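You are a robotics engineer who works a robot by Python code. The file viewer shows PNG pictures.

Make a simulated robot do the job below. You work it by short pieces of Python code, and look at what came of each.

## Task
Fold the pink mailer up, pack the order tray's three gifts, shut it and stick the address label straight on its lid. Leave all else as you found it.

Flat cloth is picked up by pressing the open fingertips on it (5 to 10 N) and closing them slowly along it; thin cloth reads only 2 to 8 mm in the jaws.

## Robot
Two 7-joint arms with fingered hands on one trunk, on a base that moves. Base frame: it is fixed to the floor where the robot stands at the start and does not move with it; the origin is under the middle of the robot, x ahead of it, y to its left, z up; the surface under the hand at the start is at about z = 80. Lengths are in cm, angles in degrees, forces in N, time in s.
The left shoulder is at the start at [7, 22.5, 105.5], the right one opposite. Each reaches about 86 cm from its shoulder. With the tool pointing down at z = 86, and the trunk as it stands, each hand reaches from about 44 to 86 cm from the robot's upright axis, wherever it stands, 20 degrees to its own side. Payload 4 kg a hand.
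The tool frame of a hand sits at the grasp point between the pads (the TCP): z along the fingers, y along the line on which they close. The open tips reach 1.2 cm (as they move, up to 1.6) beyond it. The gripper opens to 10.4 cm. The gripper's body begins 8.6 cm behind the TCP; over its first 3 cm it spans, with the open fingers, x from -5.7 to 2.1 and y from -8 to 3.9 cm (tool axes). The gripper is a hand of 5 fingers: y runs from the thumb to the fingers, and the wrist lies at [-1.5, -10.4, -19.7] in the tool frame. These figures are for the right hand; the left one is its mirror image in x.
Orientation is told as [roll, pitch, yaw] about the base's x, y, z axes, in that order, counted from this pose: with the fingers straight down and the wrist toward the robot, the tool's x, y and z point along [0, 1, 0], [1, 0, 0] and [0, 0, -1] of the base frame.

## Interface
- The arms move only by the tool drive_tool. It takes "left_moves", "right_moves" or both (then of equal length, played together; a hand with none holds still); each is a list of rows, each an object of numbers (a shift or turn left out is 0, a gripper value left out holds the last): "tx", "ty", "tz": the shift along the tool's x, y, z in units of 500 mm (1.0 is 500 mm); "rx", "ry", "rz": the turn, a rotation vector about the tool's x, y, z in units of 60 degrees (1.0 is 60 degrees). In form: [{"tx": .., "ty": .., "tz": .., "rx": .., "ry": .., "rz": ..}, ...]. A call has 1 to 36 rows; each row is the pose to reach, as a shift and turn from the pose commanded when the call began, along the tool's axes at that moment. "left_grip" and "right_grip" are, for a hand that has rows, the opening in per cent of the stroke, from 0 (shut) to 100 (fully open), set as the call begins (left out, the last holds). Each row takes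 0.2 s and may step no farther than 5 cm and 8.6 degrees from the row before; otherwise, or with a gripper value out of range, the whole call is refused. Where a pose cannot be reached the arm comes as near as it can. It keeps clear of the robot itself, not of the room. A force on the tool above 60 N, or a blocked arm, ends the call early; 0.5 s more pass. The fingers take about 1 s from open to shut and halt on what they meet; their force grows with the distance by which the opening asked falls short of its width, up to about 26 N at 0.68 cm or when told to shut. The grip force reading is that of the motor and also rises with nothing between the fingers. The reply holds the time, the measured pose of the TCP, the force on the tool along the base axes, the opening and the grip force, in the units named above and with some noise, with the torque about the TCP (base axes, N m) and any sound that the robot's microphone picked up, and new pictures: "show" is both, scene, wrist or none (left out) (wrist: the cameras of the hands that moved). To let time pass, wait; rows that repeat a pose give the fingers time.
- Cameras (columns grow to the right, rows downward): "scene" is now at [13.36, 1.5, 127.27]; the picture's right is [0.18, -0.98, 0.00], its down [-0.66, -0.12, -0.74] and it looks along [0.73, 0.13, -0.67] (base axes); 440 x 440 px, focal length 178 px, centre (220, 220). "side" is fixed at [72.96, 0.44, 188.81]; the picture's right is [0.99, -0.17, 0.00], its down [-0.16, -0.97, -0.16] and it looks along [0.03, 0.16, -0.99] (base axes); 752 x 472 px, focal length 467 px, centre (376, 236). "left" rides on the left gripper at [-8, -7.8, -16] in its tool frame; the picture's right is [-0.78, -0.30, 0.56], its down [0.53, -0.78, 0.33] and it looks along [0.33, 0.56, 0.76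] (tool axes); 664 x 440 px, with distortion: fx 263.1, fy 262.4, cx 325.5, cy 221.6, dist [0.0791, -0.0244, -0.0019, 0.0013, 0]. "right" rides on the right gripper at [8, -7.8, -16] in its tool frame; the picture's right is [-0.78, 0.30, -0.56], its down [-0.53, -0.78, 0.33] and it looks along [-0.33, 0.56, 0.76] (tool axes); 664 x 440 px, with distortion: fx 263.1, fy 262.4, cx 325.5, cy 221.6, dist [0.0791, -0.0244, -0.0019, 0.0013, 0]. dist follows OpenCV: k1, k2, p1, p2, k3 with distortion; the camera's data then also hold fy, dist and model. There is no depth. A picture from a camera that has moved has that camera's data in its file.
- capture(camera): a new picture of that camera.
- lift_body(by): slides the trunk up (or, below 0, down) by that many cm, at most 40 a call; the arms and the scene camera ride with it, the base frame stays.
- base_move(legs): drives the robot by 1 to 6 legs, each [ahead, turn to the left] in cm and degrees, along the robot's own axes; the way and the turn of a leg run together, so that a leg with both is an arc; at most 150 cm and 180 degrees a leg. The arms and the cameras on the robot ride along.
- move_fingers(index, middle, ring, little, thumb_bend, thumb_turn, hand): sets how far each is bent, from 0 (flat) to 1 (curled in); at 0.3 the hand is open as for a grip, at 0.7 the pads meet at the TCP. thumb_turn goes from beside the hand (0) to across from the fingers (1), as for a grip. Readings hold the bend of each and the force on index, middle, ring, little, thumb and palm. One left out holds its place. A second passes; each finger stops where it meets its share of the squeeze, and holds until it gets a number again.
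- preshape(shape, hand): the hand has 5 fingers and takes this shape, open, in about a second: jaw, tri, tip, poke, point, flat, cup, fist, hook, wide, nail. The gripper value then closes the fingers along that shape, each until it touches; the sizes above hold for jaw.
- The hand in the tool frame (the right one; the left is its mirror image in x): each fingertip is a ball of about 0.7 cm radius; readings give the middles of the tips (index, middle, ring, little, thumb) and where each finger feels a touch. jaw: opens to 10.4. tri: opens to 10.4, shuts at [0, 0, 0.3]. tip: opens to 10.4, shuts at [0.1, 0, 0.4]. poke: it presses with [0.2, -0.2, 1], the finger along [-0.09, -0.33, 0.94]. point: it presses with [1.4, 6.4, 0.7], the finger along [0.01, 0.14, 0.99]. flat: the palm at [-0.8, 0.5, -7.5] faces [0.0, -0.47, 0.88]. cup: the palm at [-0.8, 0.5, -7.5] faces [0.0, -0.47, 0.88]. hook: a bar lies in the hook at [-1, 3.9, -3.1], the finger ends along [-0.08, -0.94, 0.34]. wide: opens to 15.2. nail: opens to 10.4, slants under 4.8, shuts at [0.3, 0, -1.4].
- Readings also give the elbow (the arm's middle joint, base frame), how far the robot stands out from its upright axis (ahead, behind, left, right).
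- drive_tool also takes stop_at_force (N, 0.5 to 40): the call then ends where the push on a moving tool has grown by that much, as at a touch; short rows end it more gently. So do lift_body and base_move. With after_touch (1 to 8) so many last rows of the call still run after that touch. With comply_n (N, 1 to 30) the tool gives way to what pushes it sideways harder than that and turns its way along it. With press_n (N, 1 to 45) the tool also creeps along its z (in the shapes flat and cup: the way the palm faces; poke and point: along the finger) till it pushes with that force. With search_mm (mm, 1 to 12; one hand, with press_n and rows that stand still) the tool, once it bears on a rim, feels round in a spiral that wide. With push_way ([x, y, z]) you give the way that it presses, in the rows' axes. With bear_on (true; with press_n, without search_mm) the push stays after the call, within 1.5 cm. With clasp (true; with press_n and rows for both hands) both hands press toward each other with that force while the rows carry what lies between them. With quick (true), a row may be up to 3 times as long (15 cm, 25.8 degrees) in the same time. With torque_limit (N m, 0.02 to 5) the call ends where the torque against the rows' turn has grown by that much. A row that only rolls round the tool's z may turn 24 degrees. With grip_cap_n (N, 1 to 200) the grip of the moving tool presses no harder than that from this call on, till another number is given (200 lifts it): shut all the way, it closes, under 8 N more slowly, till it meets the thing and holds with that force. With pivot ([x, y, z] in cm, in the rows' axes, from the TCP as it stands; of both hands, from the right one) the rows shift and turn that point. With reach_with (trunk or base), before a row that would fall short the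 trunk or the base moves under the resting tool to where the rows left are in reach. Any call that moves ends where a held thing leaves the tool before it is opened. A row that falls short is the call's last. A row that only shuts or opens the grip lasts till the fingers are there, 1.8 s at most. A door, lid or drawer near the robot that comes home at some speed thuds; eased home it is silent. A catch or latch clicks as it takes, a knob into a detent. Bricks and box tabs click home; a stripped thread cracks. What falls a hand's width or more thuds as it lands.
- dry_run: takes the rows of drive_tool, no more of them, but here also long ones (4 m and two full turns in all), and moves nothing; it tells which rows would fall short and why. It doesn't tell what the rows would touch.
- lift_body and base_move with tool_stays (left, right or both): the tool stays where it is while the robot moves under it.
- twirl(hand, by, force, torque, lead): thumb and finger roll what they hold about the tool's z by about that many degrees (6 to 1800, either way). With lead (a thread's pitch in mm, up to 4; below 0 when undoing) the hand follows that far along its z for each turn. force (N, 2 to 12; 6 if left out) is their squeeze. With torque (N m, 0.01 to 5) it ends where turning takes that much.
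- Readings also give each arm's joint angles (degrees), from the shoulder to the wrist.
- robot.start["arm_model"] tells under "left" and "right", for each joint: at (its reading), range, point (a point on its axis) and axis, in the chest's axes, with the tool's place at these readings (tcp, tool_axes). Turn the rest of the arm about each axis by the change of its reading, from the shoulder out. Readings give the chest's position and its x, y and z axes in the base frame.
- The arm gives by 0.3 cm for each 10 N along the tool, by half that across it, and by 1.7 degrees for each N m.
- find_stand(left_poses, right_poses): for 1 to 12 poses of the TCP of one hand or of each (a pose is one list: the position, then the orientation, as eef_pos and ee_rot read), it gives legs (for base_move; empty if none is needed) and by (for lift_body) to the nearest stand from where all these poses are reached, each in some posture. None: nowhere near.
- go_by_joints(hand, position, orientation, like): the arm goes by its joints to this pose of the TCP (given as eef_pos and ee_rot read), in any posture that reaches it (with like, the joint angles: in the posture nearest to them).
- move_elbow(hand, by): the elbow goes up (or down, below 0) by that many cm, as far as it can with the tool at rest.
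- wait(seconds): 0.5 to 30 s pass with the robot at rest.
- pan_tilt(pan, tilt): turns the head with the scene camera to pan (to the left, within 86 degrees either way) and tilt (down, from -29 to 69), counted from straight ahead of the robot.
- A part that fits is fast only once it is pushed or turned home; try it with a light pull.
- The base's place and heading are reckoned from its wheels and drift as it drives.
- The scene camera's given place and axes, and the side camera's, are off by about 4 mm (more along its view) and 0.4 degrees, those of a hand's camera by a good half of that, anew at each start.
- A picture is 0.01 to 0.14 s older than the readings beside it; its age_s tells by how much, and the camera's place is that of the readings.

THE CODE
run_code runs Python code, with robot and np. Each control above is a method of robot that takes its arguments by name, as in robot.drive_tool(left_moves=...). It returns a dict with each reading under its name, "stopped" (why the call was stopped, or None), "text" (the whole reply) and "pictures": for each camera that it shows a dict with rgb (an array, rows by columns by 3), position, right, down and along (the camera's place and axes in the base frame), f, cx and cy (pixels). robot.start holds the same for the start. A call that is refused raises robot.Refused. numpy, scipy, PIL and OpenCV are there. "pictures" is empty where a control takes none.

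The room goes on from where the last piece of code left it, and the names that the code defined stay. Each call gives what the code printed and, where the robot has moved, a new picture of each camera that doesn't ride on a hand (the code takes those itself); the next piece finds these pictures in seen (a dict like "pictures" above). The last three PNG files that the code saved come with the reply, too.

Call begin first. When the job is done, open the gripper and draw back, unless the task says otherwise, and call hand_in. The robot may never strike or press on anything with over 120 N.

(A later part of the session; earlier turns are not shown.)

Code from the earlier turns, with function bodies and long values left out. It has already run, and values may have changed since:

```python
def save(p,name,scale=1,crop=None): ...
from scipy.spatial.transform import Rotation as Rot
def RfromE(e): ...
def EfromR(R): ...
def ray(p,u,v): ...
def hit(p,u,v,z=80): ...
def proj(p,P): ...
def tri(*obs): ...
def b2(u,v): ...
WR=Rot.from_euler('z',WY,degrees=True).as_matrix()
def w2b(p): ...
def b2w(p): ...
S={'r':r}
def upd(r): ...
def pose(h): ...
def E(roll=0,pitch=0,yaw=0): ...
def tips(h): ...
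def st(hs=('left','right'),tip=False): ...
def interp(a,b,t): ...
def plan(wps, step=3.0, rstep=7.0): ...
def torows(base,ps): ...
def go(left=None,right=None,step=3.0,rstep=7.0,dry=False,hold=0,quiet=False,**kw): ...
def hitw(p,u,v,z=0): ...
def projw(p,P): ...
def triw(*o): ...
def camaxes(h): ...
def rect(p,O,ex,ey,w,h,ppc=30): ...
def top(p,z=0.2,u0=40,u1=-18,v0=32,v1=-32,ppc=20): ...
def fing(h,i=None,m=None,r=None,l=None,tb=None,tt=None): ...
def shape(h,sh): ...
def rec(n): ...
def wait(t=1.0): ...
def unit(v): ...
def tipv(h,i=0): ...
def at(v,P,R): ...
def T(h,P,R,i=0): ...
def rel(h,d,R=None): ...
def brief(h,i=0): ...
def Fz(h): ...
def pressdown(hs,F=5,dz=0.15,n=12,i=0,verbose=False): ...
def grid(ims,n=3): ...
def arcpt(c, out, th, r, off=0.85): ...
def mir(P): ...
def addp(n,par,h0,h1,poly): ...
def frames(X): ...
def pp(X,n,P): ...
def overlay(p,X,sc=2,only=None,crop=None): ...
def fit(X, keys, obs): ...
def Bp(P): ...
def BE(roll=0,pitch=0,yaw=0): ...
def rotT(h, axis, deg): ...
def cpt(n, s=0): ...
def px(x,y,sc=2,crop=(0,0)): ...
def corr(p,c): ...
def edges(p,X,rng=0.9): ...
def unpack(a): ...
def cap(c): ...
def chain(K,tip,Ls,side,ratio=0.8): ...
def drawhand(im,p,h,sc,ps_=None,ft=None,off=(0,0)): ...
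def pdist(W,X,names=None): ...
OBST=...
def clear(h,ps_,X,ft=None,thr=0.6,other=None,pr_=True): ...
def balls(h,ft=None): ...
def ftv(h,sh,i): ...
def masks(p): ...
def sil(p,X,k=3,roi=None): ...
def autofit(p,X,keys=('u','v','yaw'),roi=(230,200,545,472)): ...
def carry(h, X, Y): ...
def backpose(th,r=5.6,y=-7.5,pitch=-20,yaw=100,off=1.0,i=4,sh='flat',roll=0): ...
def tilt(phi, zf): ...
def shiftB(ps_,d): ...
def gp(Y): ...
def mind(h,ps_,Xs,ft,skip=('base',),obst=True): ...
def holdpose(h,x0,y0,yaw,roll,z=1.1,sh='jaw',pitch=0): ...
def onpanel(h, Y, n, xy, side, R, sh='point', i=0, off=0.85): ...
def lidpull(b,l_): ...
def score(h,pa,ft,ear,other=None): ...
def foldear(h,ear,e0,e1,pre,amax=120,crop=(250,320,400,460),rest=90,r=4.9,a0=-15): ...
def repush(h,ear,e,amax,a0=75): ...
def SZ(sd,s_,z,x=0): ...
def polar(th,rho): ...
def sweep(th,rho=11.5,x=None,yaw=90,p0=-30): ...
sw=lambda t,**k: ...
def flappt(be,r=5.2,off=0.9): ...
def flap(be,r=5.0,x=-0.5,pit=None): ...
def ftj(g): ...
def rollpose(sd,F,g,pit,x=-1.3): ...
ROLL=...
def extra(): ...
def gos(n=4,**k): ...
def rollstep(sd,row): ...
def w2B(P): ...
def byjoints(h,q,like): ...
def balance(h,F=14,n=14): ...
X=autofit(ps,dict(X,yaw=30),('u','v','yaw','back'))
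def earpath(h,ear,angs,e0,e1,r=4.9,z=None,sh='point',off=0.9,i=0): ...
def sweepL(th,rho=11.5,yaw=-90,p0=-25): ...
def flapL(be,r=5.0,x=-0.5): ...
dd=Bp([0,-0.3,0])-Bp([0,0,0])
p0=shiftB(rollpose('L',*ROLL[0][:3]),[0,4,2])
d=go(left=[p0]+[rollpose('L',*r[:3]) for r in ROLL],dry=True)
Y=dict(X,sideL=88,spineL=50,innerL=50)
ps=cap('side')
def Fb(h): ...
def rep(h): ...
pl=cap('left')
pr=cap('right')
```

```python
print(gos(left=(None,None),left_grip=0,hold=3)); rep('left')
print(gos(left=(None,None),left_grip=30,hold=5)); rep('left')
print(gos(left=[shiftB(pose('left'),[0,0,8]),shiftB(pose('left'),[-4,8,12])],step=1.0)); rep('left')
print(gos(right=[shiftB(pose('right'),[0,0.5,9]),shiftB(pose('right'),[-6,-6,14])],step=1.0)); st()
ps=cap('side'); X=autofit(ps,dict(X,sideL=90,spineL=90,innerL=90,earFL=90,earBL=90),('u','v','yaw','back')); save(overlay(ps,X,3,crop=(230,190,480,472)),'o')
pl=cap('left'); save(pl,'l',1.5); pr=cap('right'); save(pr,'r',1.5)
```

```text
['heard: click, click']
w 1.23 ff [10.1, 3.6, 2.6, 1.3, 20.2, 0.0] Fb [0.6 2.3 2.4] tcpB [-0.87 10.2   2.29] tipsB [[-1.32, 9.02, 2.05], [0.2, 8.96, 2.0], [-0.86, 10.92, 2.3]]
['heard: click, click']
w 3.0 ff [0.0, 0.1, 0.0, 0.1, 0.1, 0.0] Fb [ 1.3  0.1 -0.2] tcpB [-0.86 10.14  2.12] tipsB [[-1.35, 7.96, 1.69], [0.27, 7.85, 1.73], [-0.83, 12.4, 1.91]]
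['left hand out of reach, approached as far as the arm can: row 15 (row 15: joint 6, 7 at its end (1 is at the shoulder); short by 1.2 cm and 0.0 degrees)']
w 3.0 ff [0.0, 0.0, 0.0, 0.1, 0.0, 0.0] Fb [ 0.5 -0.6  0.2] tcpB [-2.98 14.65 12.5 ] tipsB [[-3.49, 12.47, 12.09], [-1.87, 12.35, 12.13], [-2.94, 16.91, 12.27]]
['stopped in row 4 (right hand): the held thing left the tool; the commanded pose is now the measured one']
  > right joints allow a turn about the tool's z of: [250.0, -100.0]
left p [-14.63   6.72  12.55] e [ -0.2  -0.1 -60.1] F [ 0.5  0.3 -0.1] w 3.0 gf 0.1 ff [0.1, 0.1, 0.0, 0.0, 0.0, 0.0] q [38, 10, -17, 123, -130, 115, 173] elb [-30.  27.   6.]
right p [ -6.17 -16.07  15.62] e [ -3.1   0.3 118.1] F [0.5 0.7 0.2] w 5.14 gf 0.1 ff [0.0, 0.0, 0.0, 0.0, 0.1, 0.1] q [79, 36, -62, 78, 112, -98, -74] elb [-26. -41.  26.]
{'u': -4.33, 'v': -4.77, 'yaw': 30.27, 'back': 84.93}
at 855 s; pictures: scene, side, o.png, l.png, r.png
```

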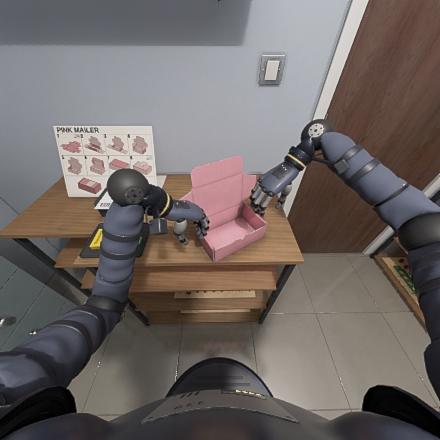

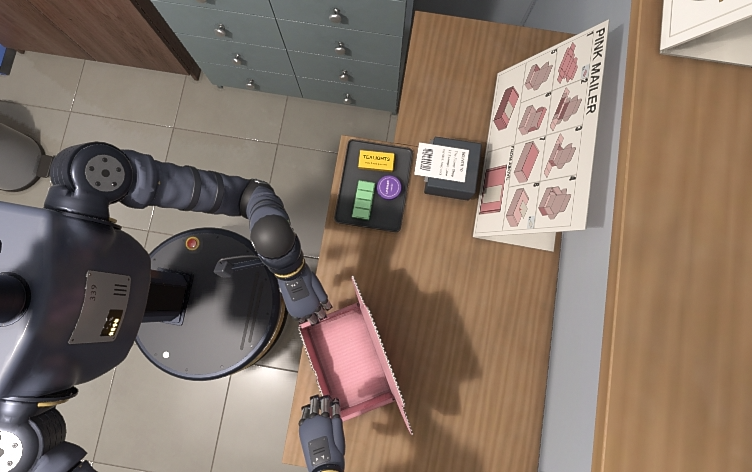

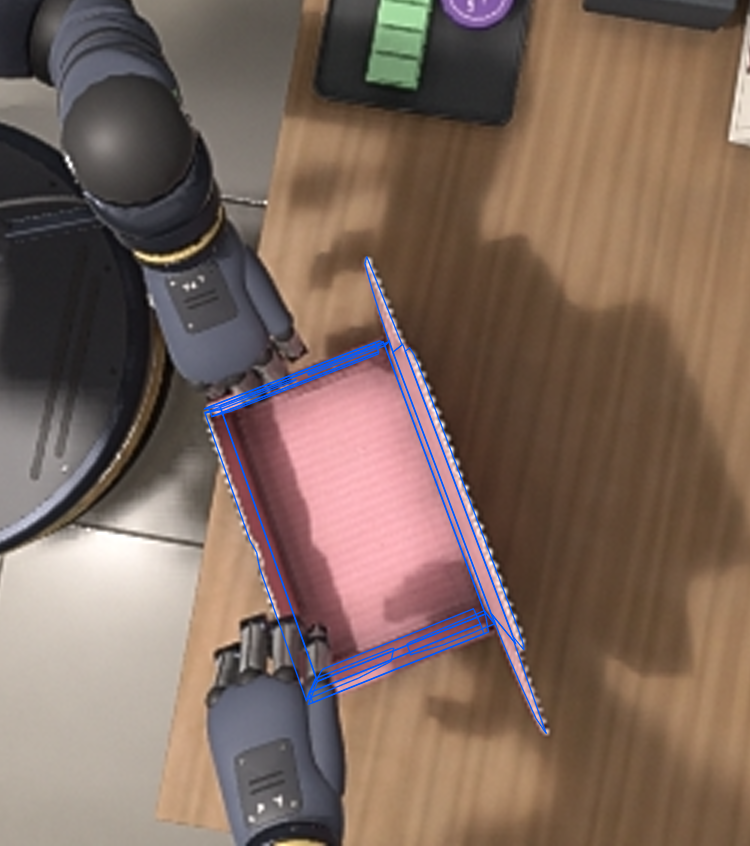

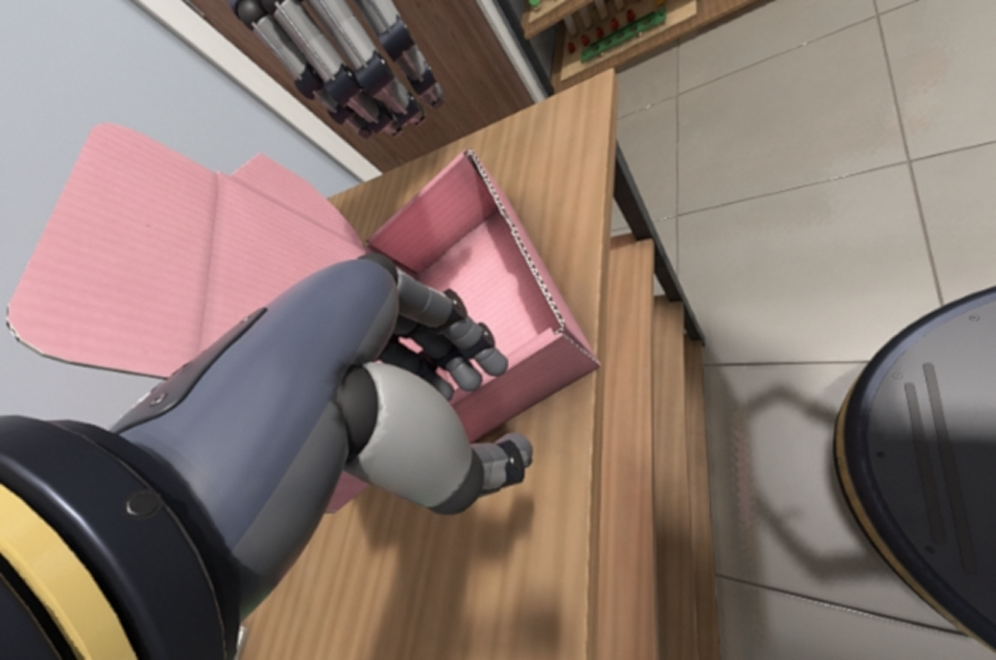

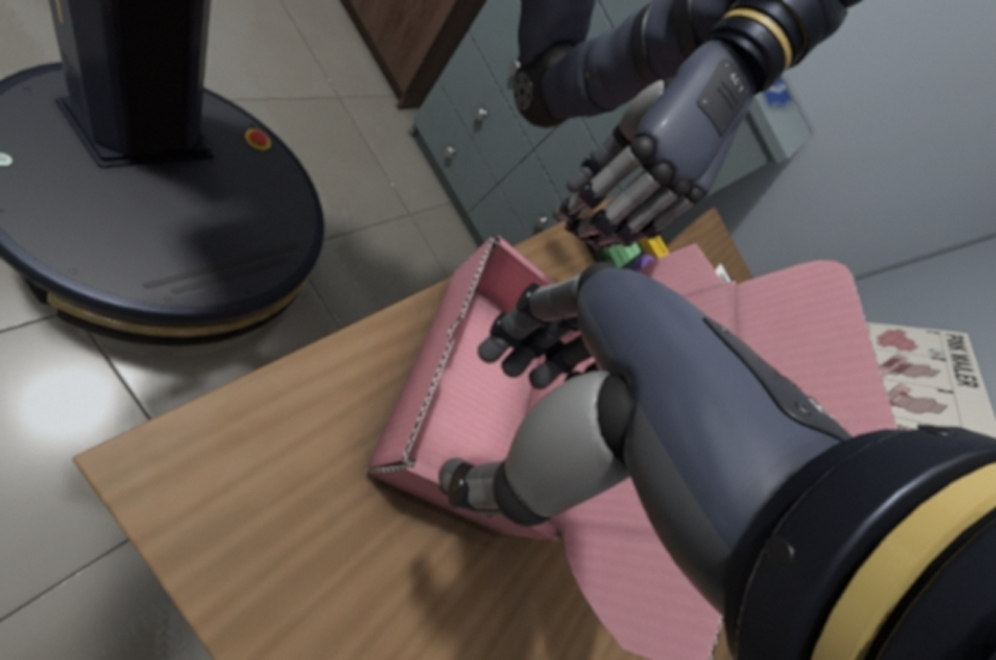

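```python
print([l for l in S['r']['text'].split('\n') if l.startswith(('trunk','chest','robot x','stands'))])
print(OBST)
for h in('left','right'):
    print(h,[(j['range']) for j in robot.start['arm_model'][h]['joints']] if 'joints' in robot.start['arm_model'][h] else robot.start['arm_model'][h])
upd(robot.lift_body(by=14)); st()
print([l for l in S['r']['text'].split('\n') if l.startswith(('trunk','chest'))])
d=go(left=(np.array([-20,14,28.]),E(0,-25,-50)),dry=True)
```

```text
['trunk travel left (down, up): [-59.9, 34.1]', 'robot x, y, heading: [13.31, 12.78, -19.5]', 'stands out: [64.8, 27.0, 33.9, 48.6]', 'chest position: [13.43, 12.76, 110.36]', 'chest axes: [[0.9425, -0.3342, -0.0001], [0.3342, 0.9425, 0.0], [0.0001, -0.0001, 1.0]]']
{'table': ([-14.5, -28.7, -4], [41, 48, 0]), 'tray': ([-12.5, 26, 0], [3.7, 47.5, 1.0]), 'gifts': ([-9, 27.5, 0], [2.5, 45, 3]), 'disp': ([3, 33, 0], [20, 47, 7.5]), 'card': ([20.5, 27.3, 0], [41, 70, 27]), 'wall': ([41, -100, -80], [60, 100, 200])}
left {'at': [65.86, 49.67, -19.19, 111.08, 60.65, -115.13, 31.47], 'range': [[-66.0, 170.0], [-23.0, 147.0], [-147.0, 147.0], [2.0, 144.0], [-164.0, 164.0], [-115.0, 115.0], [-172.0, 172.0]], 'point': [[6.98, 15.49, 0.01], [6.98, 22.49, 0.01], [12.83, 30.04, -2.61], [27.7, 47.22, -7.2], [32.83, 43.8, 0.83], [40.44, 33.84, 17.77], [43.75, 33.84, 13.38]], 'axis': [[0.0, -1.0, -0.0001], [0.4088, -0.0001, 0.9126], [-0.5907, -0.7623, 0.2645], [0.5227, -0.6113, -0.5943], [-0.3611, 0.4727, -0.8038], [-0.4169, -0.8529, -0.3143], [-0.6019, -0.0001, 0.7986]], 'slides': [False, False, False, False, False, False, False], 'tcp': [50.89, 32.34, -1.95], 'tool_axes': [[0.0, 1.0, 0.0001], [1.0, 0.0, 0.0001], [0.0001, 0.0001, -1.0]]}
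right {'at': [87.3, 35.35, -48.34, 113.73, 65.02, -115.17, 60.88], 'range': [[-66.0, 170.0], [-23.0, 147.0], [-147.0, 147.0], [2.0, 144.0], [-164.0, 164.0], [-115.0, 115.0], [-172.0, 172.0]], 'point': [[6.98, -15.51, 0.01], [6.98, -22.51, 0.01], [15.05, -28.23, -0.37], [34.79, -40.38, 0.03], [37.61, -33.11, 6.48], [39.63, -16.44, 19.22], [42.94, -16.44, 14.83]], 'axis': [[0.0, -1.0, -0.0001], [-0.0469, 0.0001, -0.9989], [0.8148, -0.5785, -0.0383], [-0.349, -0.5422, 0.7643], [0.0959, 0.7907, 0.6047], [0.6976, -0.4867, 0.5257], [0.6018, -0.0001, -0.7986]], 'slides': [False, False, False, False, False, False, False], 'tcp': [50.08, -14.94, -0.5], 'tool_axes': [[0.0001, 1.0, 0.0], [1.0, -0.0001, 0.0], [0.0, 0.0, -1.0]]}
left p [-14.55   6.66  26.36] e [ -0.2  -0.1 -60.1] F [0.2 0.1 0.7] w 3.0 gf 0.0 ff [0.1, 0.0, 0.0, 0.1, 0.0, 0.0] q [38, 10, -17, 123, -130, 115, 173] elb [-31.  28.  20.]
right p [ -6.23 -16.19  29.53] e [ -3.1   0.3 118.1] F [ 0.3 -0.4  0.3] w 5.14 gf 0.0 ff [0.0, 0.1, 0.1, 0.0, 0.1, 0.1] q [79, 37, -62, 78, 113, -97, -74] elb [-26. -41.  40.]
['trunk travel left (down, up): [-73.9, 20.1]', 'chest position: [13.53, 12.82, 124.28]', 'chest axes: [[0.9425, -0.3342, -0.0006], [0.3342, 0.9425, 0.0001], [0.0005, -0.0003, 1.0]]']
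left hand would fall short: row 4 (row 4: joint 4 at its end (1 is at the shoulder); short by 0.9 cm and 3.0 degrees; the last pose is in reach with the trunk moved by 5.0 cm; with reach_with the robot looks for a place from which the rows are in reach)
left fingertips at the last pose, as now bent (base frame): [[55.5, 11.3, 108.9], [57.1, 11.8, 108.9], [58.6, 12.5, 109.3], [59.8, 13.3, 110.5], [54.5, 15.3, 107.1]]
at 857 s; pictures: scene, side
```

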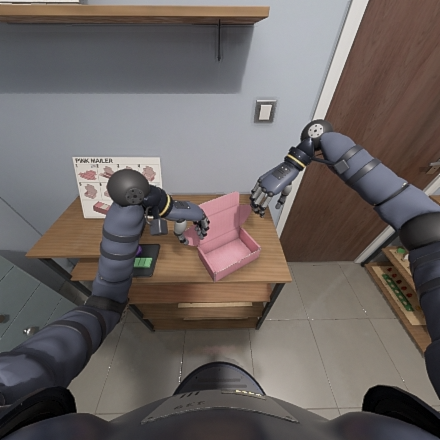

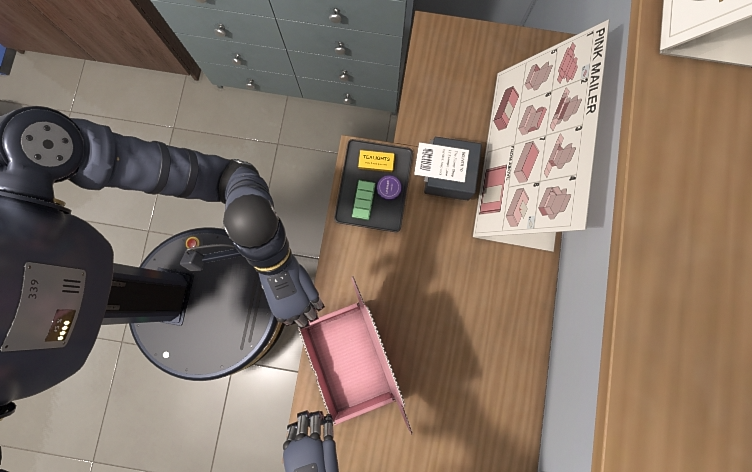

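```python
from scipy.optimize import least_squares
AM=robot.start['arm_model']
def chest():
    r=S['r']; k=[k for k in r if 'chest' in k]; return np.array(r['chest position']),np.array(r['chest axes']).T
def FK(h,q,dz=0,full=False,ch=None):
    m=AM[h]; R=np.eye(3); t=np.zeros(3); pts=[]
    for i in range(7):
        a=np.array(m['axis'][i]); p=np.array(m['point'][i]); pts.append(R@p+t)
        Ri=Rot.from_rotvec(a*np.radians(q[i]-m['at'][i])).as_matrix()
        t=t+R@(p-Ri@p); R=R@Ri
    cp,cR=ch or chest(); cp=cp+[0,0,dz]
    P=b2w(cp+cR@(R@np.array(m['tcp'])+t)); Rw=WR.T@cR@R@np.array(m['tool_axes']).T
    if full: return P,Rw,np.array([b2w(cp+cR@x) for x in pts])
    return P,Rw
for h in('left','right'):
    P,R,pts=FK(h,S['r'][h+'_joint angles'],full=True); print(P-pose(h)[0],np.degrees(Rot.from_matrix(R.T@pose(h)[1]).magnitude()),pts.round(0).tolist())
RG=np.array(AM['left']['range'])
def IK(h,ps_,q0,dz=0,w=0.01,qn=None,ch=None,marg=3):
    qn=np.array(q0 if qn is None else qn,float)
    def f(q):
        P,R=FK(h,q,dz,ch=ch); return np.concatenate([P-ps_[0],np.degrees(Rot.from_matrix(R@ps_[1].T).as_rotvec())*0.3,w*(q-qn)])
    o=least_squares(f,np.clip(q0,RG[:,0]+marg+.1,RG[:,1]-marg-.1),bounds=(RG[:,0]+marg,RG[:,1]-marg),max_nfev=40)
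    return o.x,np.linalg.norm(o.fun[:6])
QN=np.array([66,50,-40,100,70,-80,0.])
tg=(np.array([-12,16,27.]),E(0,-15,-30))
q,e=IK('left',tg,QN); print(q.round(0),e,FK('left',q,full=True)[2].round(0).tolist())
q0=np.array(S['r']['left_joint angles'])
for t in np.linspace(0,1,9):
    P,R,pts=FK('left',q0+(q-q0)*t,full=True); print(P.round(0),pts[3].round(0),pts[5].round(0))
```

```text
[0.07 0.09 0.03] 0.14249459534206704 [[-52.0, 15.0, 44.0], [-52.0, 22.0, 44.0], [-46.0, 24.0, 37.0], [-31.0, 27.0, 20.0], [-25.0, 24.0, 28.0], [-18.0, 17.0, 46.0], [-17.0, 14.0, 42.0]]
[ 0.05  0.08 -0.07] 0.1300261458056601 [[-53.0, -16.0, 44.0], [-53.0, -23.0, 44.0], [-45.0, -29.0, 43.0], [-26.0, -41.0, 40.0], [-17.0, -37.0, 43.0], [-1.0, -25.0, 49.0], [-2.0, -22.0, 45.0]]
[ 40.  58. -34. 136.  51. -70.  33.] 0.038805173112117945 [[-52.0, 15.0, 44.0], [-52.0, 22.0, 44.0], [-49.0, 31.0, 40.0], [-39.0, 50.0, 31.0], [-33.0, 42.0, 35.0], [-24.0, 25.0, 43.0], [-21.0, 23.0, 40.0]]
[-14.   7.  26.] [-31.  27.  20.] [-18.  17.  46.]
[-17.   1.  31.] [-31.  31.  20.] [-19.  18.  46.]
[-21.  -3.  39.] [-31.  34.  21.] [-20.  19.  46.]
[-23.  -3.  47.] [-32.  37.  22.] [-20.  20.  45.]
[-21.   0.  54.] [-33.  40.  24.] [-21.  21.  45.]
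[-14.   4.  56.] [-34.  43.  25.] [-22.  22.  44.]
[-8.  7. 50.] [-35.  45.  27.] [-23.  23.  44.]
[-6. 11. 39.] [-37.  48.  29.] [-23.  24.  44.]
[-12.  16.  27.] [-39.  50.  31.] [-24.  25.  43.]
at 857 s; pictures: none, as the robot has not moved
```

```python
try:
    byjoints('left',tg,like=q.round(0).tolist())
except robot.Refused as e:
    print('refused',e)
st()
```

```text
left p [-12.05  15.97  27.03] e [  0.2 -15.1 -30. ] F [-0.6 -0.8 -0.1] w 3.0 gf 0.1 ff [0.0, 0.1, 0.1, 0.0, 0.0, 0.1] q [39, 58, -34, 136, 51, -69, 33] elb [-39.  50.  31.]
left p [-12.05  15.97  27.03] e [  0.2 -15.1 -30. ] F [-0.6 -0.8 -0.1] w 3.0 gf 0.1 ff [0.0, 0.1, 0.1, 0.0, 0.0, 0.1] q [39, 58, -34, 136, 51, -69, 33] elb [-39.  50.  31.]
right p [ -6.16 -16.2   29.57] e [ -3.1   0.3 118.1] F [-0.2  0.3  0.1] w 5.14 gf 0.1 ff [0.0, 0.0, 0.0, 0.0, 0.0, 0.0] q [79, 37, -62, 78, 113, -97, -74] elb [-26. -41.  40.]
at 863 s; pictures: scene, side
```

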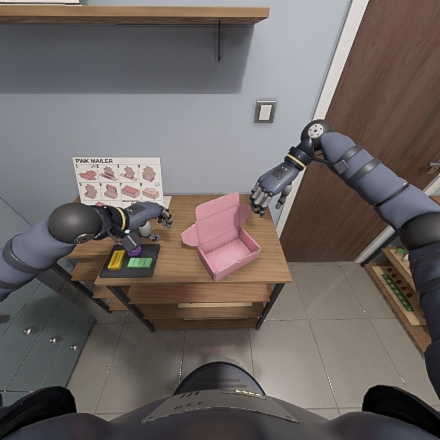

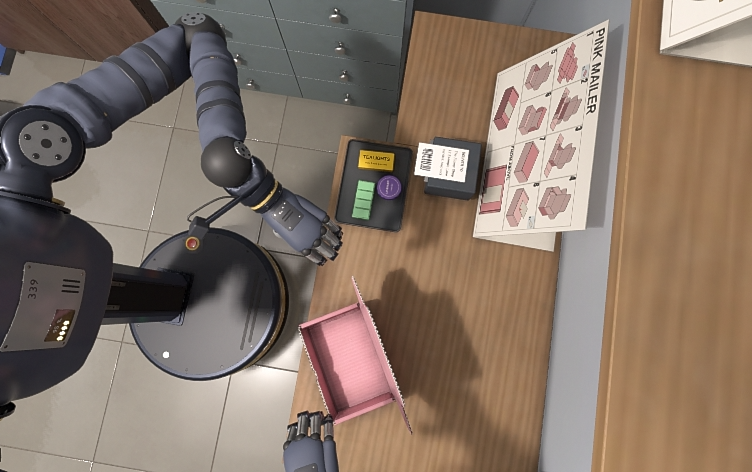

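```python
ps=cap('side')
print([hitw(ps,*p,-80).round(1) for p in [(235,85),(300,97),(395,112)]])
save(ps,'g',8,crop=(325,125,485,240))
upd(robot.pan_tilt(pan=45,tilt=35)); pc=cap('scene'); save(pc,'c',2.2)
```

```text
[array([-75.5,  92.6, -80. ]), array([-46.6,  91.7, -80. ]), array([ -5. ,  91.4, -80. ])]
at 864 s; pictures: scene, side, g.png, c.png
```

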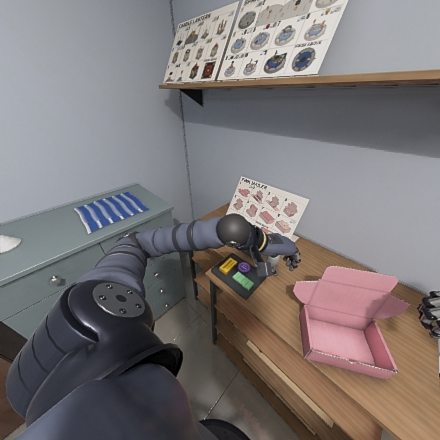

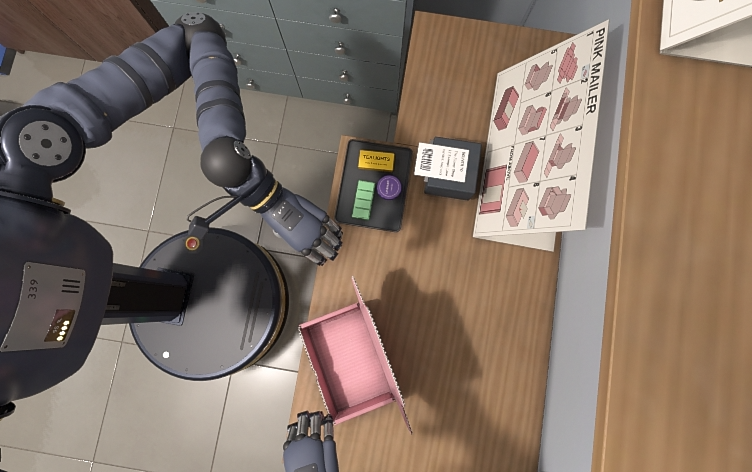

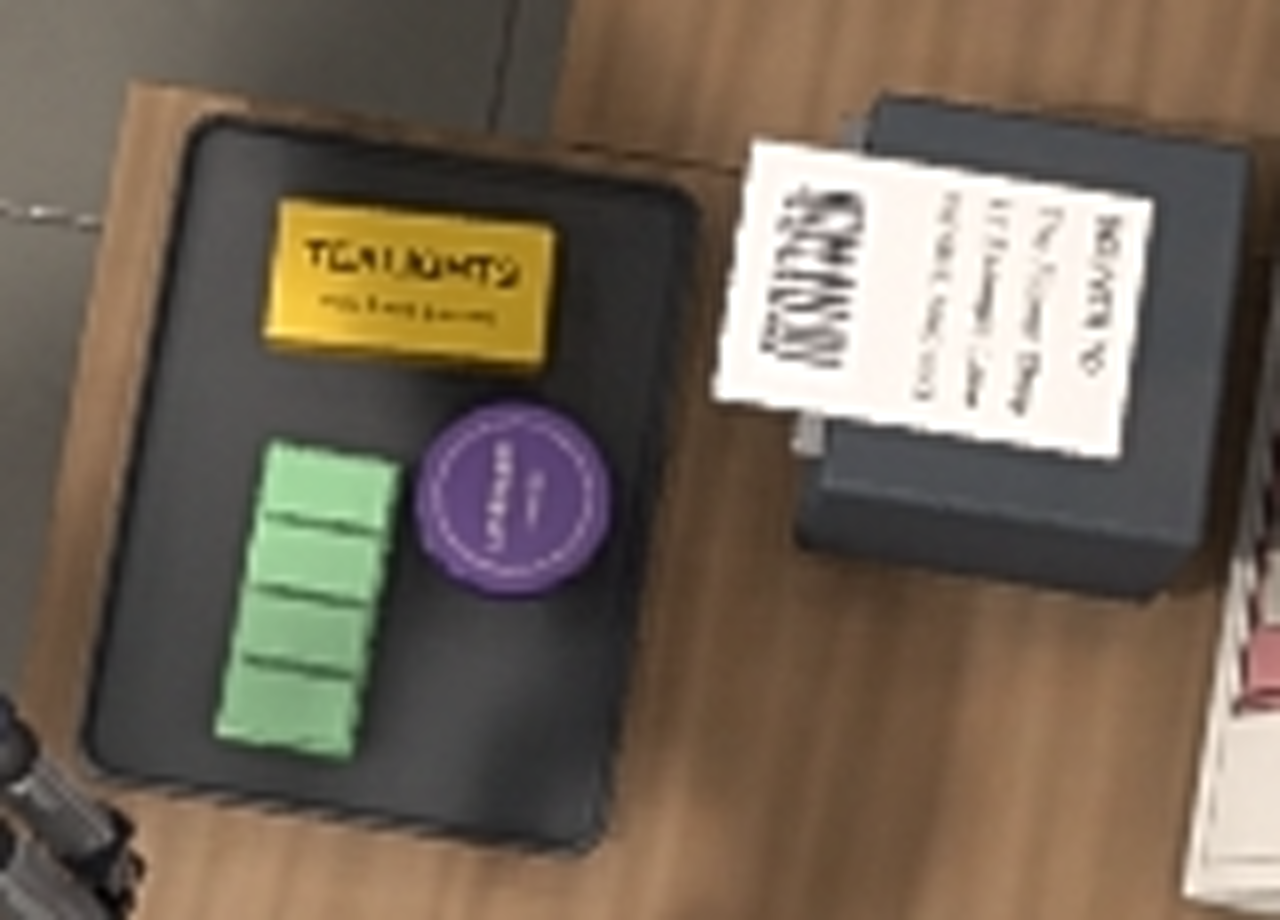

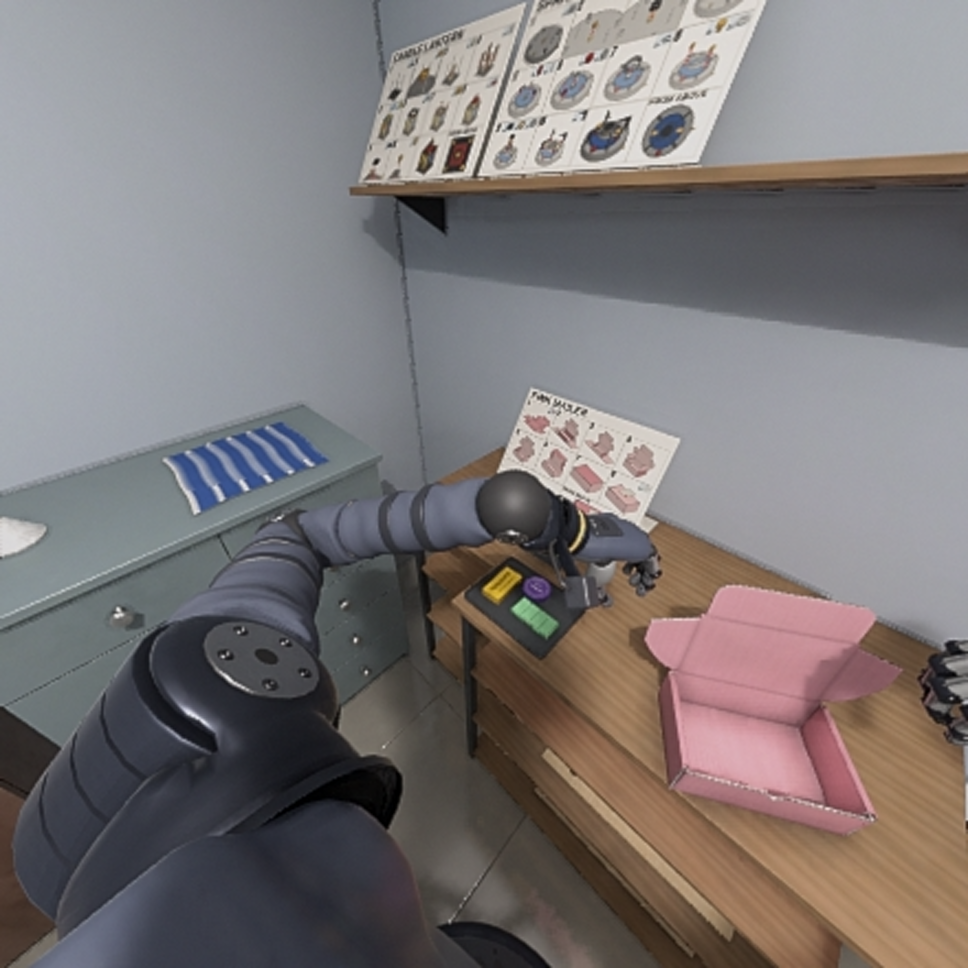

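```python
upd(robot.pan_tilt(pan=0,tilt=45))
def wingpose(sd,Y,phi,el=45,w=4.7,d=8.3,lead=0):
    sg=1 if sd=='L' else -1; n='wing'+sd
    P=pp(dict(Y,**{n:phi}),n,[13.76+d,sg*(9.73+w),0]); M=frames(dict(Y,**{n:phi+lead}))[n][:3,:3]
    y=M[:,2]; z=-(np.cos(np.radians(el))*sg*M[:,1]+np.sin(np.radians(el))*M[:,0])
    return at([0,0,0.3],P,np.stack([np.cross(y,z),y,z],1))
X0=dict(X,u=-3,v=0,yaw=0)
for el in (30,45,60):
    for phi in (0,90,135):
        print(el,phi,end=' '); clear('left',wingpose('L',X0,phi,el),dict(X0,wingL=phi),ftj(3),thr=0.8)
ch0=chest()
for yaw in (30,0,-20):
  for el in (30,45):
    for dz in (-14,0):
        Y=dict(X0,yaw=yaw); q=QN.copy(); out=[]
        for phi in (135,110,90,60,30,0):
            q,e=IK('left',wingpose('L',Y,phi,el),q,dz=dz); out.append((phi,round(e,1),q.round(0).astype(int).tolist()))
        print(yaw,el,dz,[o[1] for o in out],out[0][2],out[-1][2])
```

```text
30 0 wingL:idx3+0.0,mid3+0.0,th3+0.1,ring3+0.1  card:wrist-0.1
30 90 wingL:idx3+0.0,mid3+0.0,th3+0.1,ring3+0.1
30 135 lid:ring3+0.0,ring2+0.0,ring1+0.4,lit3+0.5  tuck:lit3+0.5,lit2+0.5,ring2+0.5,ring1+0.5  wingL:idx3+0.0,mid3+0.0,th3+0.1,ring3+0.1
45 0 wingL:idx3+0.0,mid3+0.0,th3+0.1,ring3+0.1  card:wrist+0.4
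45 90 wingL:idx3+0.0,mid3+0.0,th3+0.1,ring3+0.1
45 135 lid:ring3-0.5,ring2-0.5,lit3-0.4,lit2-0.4  tuck:lit3-0.4,lit2-0.4,ring2-0.3,ring1-0.3  wingL:idx3+0.0,mid3+0.0,th3+0.1,ring3+0.1
60 0 wingL:idx3+0.0,mid3+0.0,th3+0.1,ring3+0.1
60 90 wingL:idx3+0.0,mid3+0.0,th3+0.1,ring3+0.1
60 135 lid:ring2-1.1,ring1-1.1,ring3-0.9,lit3-0.8  tuck:lit2-1.1,lit1-1.1,ring1-0.8,ring2-0.6  wingL:idx3+0.0,mid3+0.0,th3+0.1,ring3+0.1
30 30 -14 [np.float64(0.1), np.float64(0.0), np.float64(0.0), np.float64(0.1), np.float64(0.0), np.float64(0.0)] [95, 10, -98, 96, 39, -112, 42] [112, 46, -137, 77, 8, 75, 2]
30 30 0 [np.float64(0.0), np.float64(0.0), np.float64(0.0), np.float64(0.0), np.float64(0.0), np.float64(0.1)] [65, 10, -87, 90, 7, -111, 33] [79, 47, -107, 67, -12, 74, 1]
30 45 -14 [np.float64(0.0), np.float64(0.0), np.float64(0.0), np.float64(0.1), np.float64(0.1), np.float64(0.0)] [85, 16, -80, 99, 35, -112, 38] [67, 43, -51, 73, 126, -95, -129]
30 45 0 [np.float64(0.0), np.float64(0.0), np.float64(0.0), np.float64(0.1), np.float64(0.1), np.float64(0.0)] [63, 15, -78, 95, 13, -105, 36] [59, 42, -61, 67, 126, -88, -146]
0 30 -14 [np.float64(0.0), np.float64(0.0), np.float64(0.0), np.float64(0.1), np.float64(0.1), np.float64(4.4)] [74, 21, -75, 107, 16, -94, 6] [84, 23, -76, 29, 141, -112, -169]
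0 30 0 [np.float64(0.0), np.float64(0.0), np.float64(0.0), np.float64(0.0), np.float64(0.1), np.float64(4.8)] [58, 21, -80, 100, 0, -84, 12] [78, 12, -124, 8, -5, 112, -15]
0 45 -14 [np.float64(0.0), np.float64(0.0), np.float64(0.0), np.float64(0.0), np.float64(0.1), np.float64(4.1)] [74, 22, -67, 104, 31, -91, 7] [92, 19, -98, 27, 147, -112, -169]
0 45 0 [np.float64(0.0), np.float64(0.0), np.float64(0.1), np.float64(0.1), np.float64(0.1), np.float64(5.1)] [58, 23, -72, 100, 15, -80, 11] [71, 15, -51, 26, 99, -112, -169]
-20 30 -14 [np.float64(0.0), np.float64(0.0), np.float64(0.1), np.float64(0.1), np.float64(2.6), np.float64(10.9)] [69, 27, -68, 109, 23, -74, -11] [84, 16, -66, 28, 125, -112, -169]
-20 30 0 [np.float64(0.0), np.float64(0.1), np.float64(0.1), np.float64(0.1), np.float64(4.4), np.float64(12.5)] [53, 26, -72, 102, 5, -62, -6] [68, 12, -38, 30, 91, -112, -169]
-20 45 -14 [np.float64(0.0), np.float64(0.0), np.float64(0.0), np.float64(0.1), np.float64(3.0), np.float64(10.1)] [72, 26, -63, 102, 40, -76, -12] [90, 14, -77, 28, 122, -112, -169]
-20 45 0 [np.float64(0.0), np.float64(0.1), np.float64(0.1), np.float64(0.1), np.float64(3.8), np.float64(11.2)] [57, 26, -68, 98, 25, -63, -10] [73, 11, -52, 30, 90, -110, -169]
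at 866 s; pictures: scene, side
```

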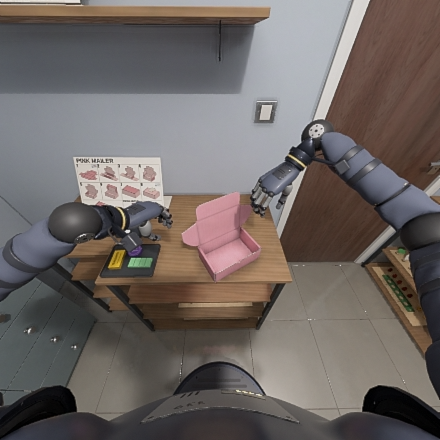

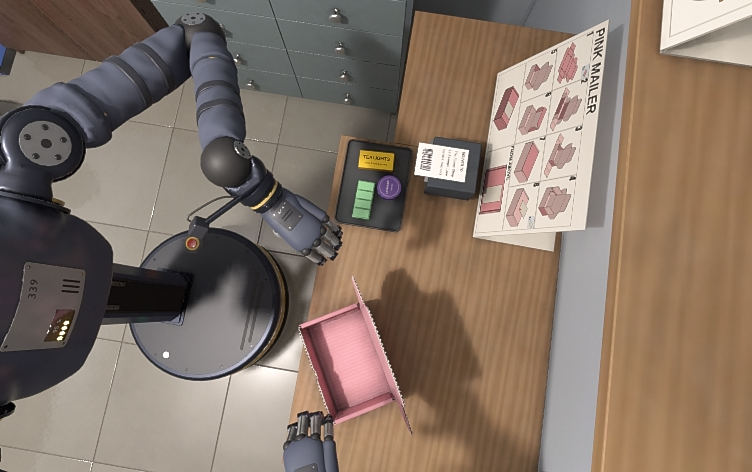

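```python
def lead_(phi,l0=25): return l0*max(0,1-phi/70)
def chainIK(h,poses,q,dz=0,pr=True):
    out=[]
    for P in poses:
        q,e=IK(h,P,q,dz=dz,w=0.02); out.append((round(float(e),1),q.round(0).astype(int).tolist()))
        if pr: print('   ',out[-1])
    return out
for (u,yaw) in ((-6,0),(-6,10)):
  for dz in (-14,-7):
    Y=dict(X,u=u,v=0,yaw=yaw); print(u,yaw,dz)
    chainIK('left',[wingpose('L',Y,phi,30,lead=lead_(phi)) for phi in (135,110,90,70,50,30,15,0)],QN.copy(),dz)
Y=dict(X,u=-6,v=0,yaw=0)
for phi in (0,30): clear('left',wingpose('L',Y,phi,30,lead=lead_(phi)),dict(Y,wingL=phi),ftj(3),thr=3)
```

```text
-6 0 -14
    (0.1, [73, 22, -75, 113, 17, -99, 8])
    (0.1, [71, 40, -72, 125, 27, -71, -5])
    (0.2, [72, 54, -73, 123, 48, -43, -28])
    (0.4, [62, 57, -59, 113, 94, -40, -83])
    (0.1, [57, 53, -50, 100, 115, -54, -111])
    (0.1, [59, 47, -47, 85, 124, -72, -128])
    (0.1, [63, 41, -48, 71, 127, -85, -137])
    (0.1, [69, 33, -49, 54, 128, -99, -147])
-6 0 -7
    (0.2, [65, 22, -78, 111, 8, -94, 10])
    (0.1, [65, 41, -78, 122, 16, -65, -1])
    (0.2, [71, 54, -84, 121, 33, -34, -18])
    (0.6, [59, 58, -68, 111, 92, -30, -87])
    (0.2, [52, 54, -55, 98, 118, -48, -121])
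    (0.1, [55, 47, -52, 82, 127, -67, -137])
    (0.1, [59, 41, -53, 68, 129, -82, -146])
    (0.1, [65, 33, -55, 50, 129, -96, -156])
-6 10 -14
    (0.1, [76, 18, -78, 110, 17, -108, 16])
    (0.1, [74, 36, -76, 126, 22, -84, 5])
    (0.1, [73, 52, -75, 129, 34, -55, -10])
    (0.4, [75, 63, -77, 123, 69, -31, -50])
    (0.3, [64, 63, -63, 113, 107, -37, -95])
    (0.1, [59, 58, -54, 100, 125, -54, -120])
    (0.1, [61, 53, -53, 88, 131, -68, -131])
    (0.1, [64, 46, -53, 75, 134, -82, -140])
-6 10 -7
    (0.2, [68, 19, -82, 108, 8, -104, 18])
    (0.1, [67, 37, -83, 124, 11, -79, 9])
    (0.1, [69, 52, -84, 127, 20, -48, -2])
    (0.4, [91, 61, -109, 120, 37, -13, -19])
    (0.2, [113, 55, -138, 110, 26, 16, -6])
    (0.1, [114, 50, -143, 97, 19, 38, -3])
    (0.1, [110, 46, -143, 85, 16, 54, -3])
    (0.1, [105, 40, -141, 72, 15, 69, -4])
lid:ring3+2.5,lit3+2.7,ring2+2.8,mid3+3.0  wingL:ring3-0.4,mid3-0.3,th3-0.1,idx3+0.0
lid:ring3+2.6,lit3+2.9  wingL:ring3-0.2,mid3-0.2,th3+0.0,idx3+0.1
at 866 s; pictures: none, as the robot has not moved
```

```python
upd(robot.lift_body(by=-13)); st()
def wallpinch(sd,Y,x=-2.0,z=4.5,pit=-10):
    sg=1 if sd=='L' else -1
    return (pp(Y,'base',[x,sg*10.47,z-0.2]),E(0,pit,Y['yaw']-sg*90))
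g=wallpinch('R',X); a=(g[0]+[0,0,6],g[1])
clear('right',g,X,ftj(35),thr=1.0); clear('right',a,X,ftj(35),thr=1.5)
Y=dict(X,u=-6,v=0,yaw=0); g2=wallpinch('R',Y)
d=go(right=[a,g,g2],dry=True); assert 'every row' in d['text']
gos(left=(np.array([-18,24,16.]),E(0,-15,-30)),right=a,right_grip=35,step=2,hold=2)
gos(right=g,step=0.8,hold=1); rep('right')
print(gos(right=(None,None),right_grip=0,grip_cap_n=14,hold=6)); rep('right')
def movebox(h,X,Y,n=6,**k):
    path=[carry(h,X,{**X,**{q:X[q]+(Y[q]-X[q])*t for q in('u','v','yaw')}}) for t in np.linspace(0,1,n+1)[1:]]
    ex=gos(**{h:path},step=0.8,rstep=3,hold=2,**k); rep(h); print(ex)
movebox('right',X,Y)
ps=cap('side'); X=autofit(ps,Y,('u','v','yaw')); save(overlay(ps,X,3,crop=(230,190,480,472)),'o')
```

```text
left p [-12.05  16.07  14.11] e [  0.2 -15.1 -30. ] F [-0.8  0.6 -0.4] w 3.0 gf 0.0 ff [0.0, 0.0, 0.0, 0.1, 0.0, 0.0] q [39, 58, -34, 136, 51, -70, 33] elb [-39.  50.  18.]
right p [ -6.12 -16.07  16.73] e [ -3.1   0.3 118.1] F [ 0.1 -0.4  0.3] w 5.14 gf 0.1 ff [0.1, 0.0, 0.1, 0.1, 0.1, 0.0] q [79, 36, -62, 78, 113, -98, -74] elb [-26. -41.  27.]
clear
clear
every row is in reach
right fingertips at the last pose, as now bent (base frame): [[59.2, -10.4, 84.6], [60.9, -10.8, 84.6], [62.5, -11.5, 85.0], [63.9, -12.0, 86.2], [57.7, -16.8, 83.5]]
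w 3.73 ff [0.0, 0.1, 0.1, 0.0, 0.0, 0.2] Fb [-0.8  0.8  0.4] tcpB [ -2.03 -10.58   4.45] tipsB [[-2.65, -8.05, 4.54], [-0.96, -7.97, 4.49], [-2.0, -13.12, 3.73]]
[]
w 0.4 ff [7.0, 4.3, 1.0, 0.3, 12.5, 0.0] Fb [-0.2 -0.5  0. ] tcpB [ -2.07 -10.57   4.45] tipsB [[-2.66, -9.86, 4.15], [-1.07, -9.88, 4.2], [-2.19, -11.81, 3.89]]
w 0.38 ff [7.6, 4.8, 0.9, 0.0, 13.4, 0.0] Fb [ 0.3 -0.5 -0.4] tcpB [-6.11 -3.01  4.55] tipsB [[-6.26, -2.1, 4.24], [-4.9, -2.92, 4.29], [-6.76, -4.1, 4.05]]
[]
{'u': -4.89, 'v': -0.26, 'yaw': -6.65}
at 877 s; pictures: scene, side, o.png
```

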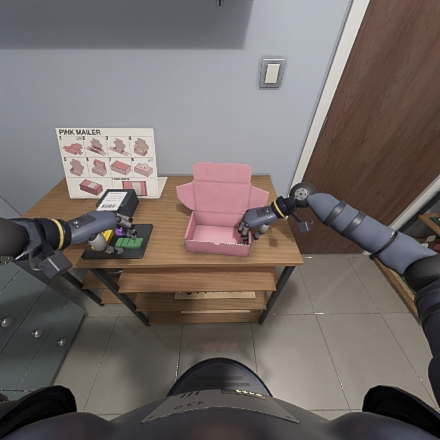

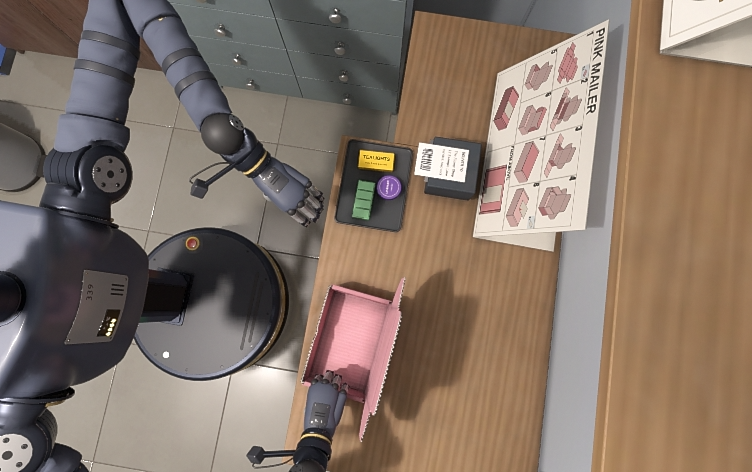

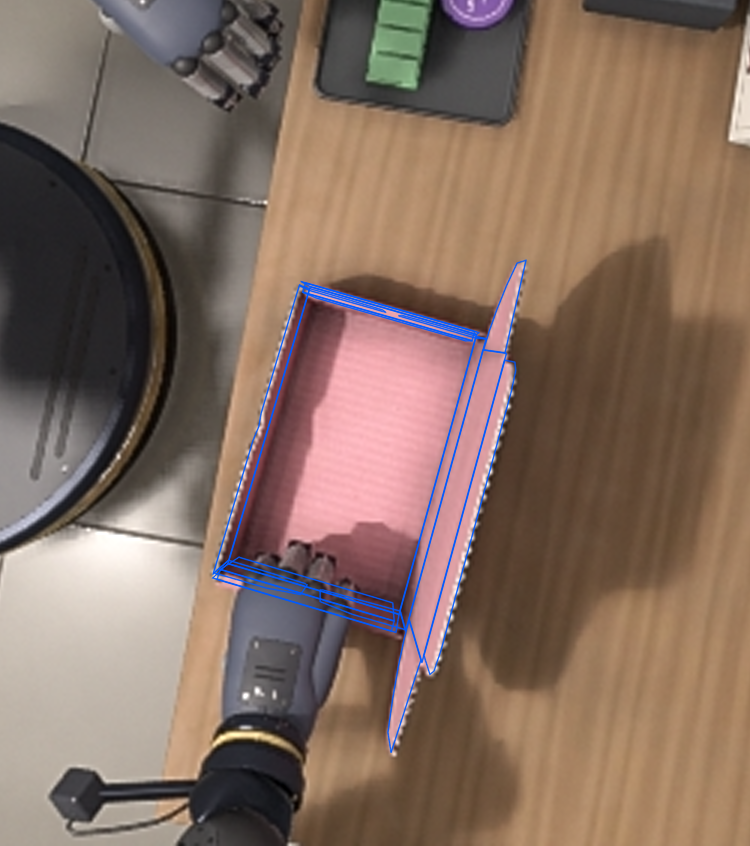

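```python
Y=dict(X,u=-5.8,v=0,yaw=1.5)
movebox('right',X,Y,n=2); X=Y
print(gos(right=(None,None),right_grip=30,hold=6))
print(gos(right=[rel('right',[0,0,6]),rel('right',[-8,-5,9])],step=1.2))
ps=cap('side'); X=autofit(ps,X,('u','v','yaw','back')); save(overlay(ps,X,3,crop=(230,190,480,472)),'o')
pr=cap('right'); save(overlay(pr,X,1.5),'r'); pl=cap('left'); save(overlay(pl,X,1.5),'l')
```

```text
w 0.38 ff [8.0, 4.6, 0.5, 0.1, 13.0, 0.0] Fb [ 0.7 -0.9  0.6] tcpB [ -1.44 -10.57   4.56] tipsB [[-2.24, -9.89, 4.28], [-0.65, -9.65, 4.31], [-1.2, -11.63, 4.0]]
[]
[]
[]
{'u': -5.18, 'v': -0.09, 'yaw': -1.65, 'back': 85.12}
at 884 s; pictures: scene, side, o.png, r.png, l.png
```

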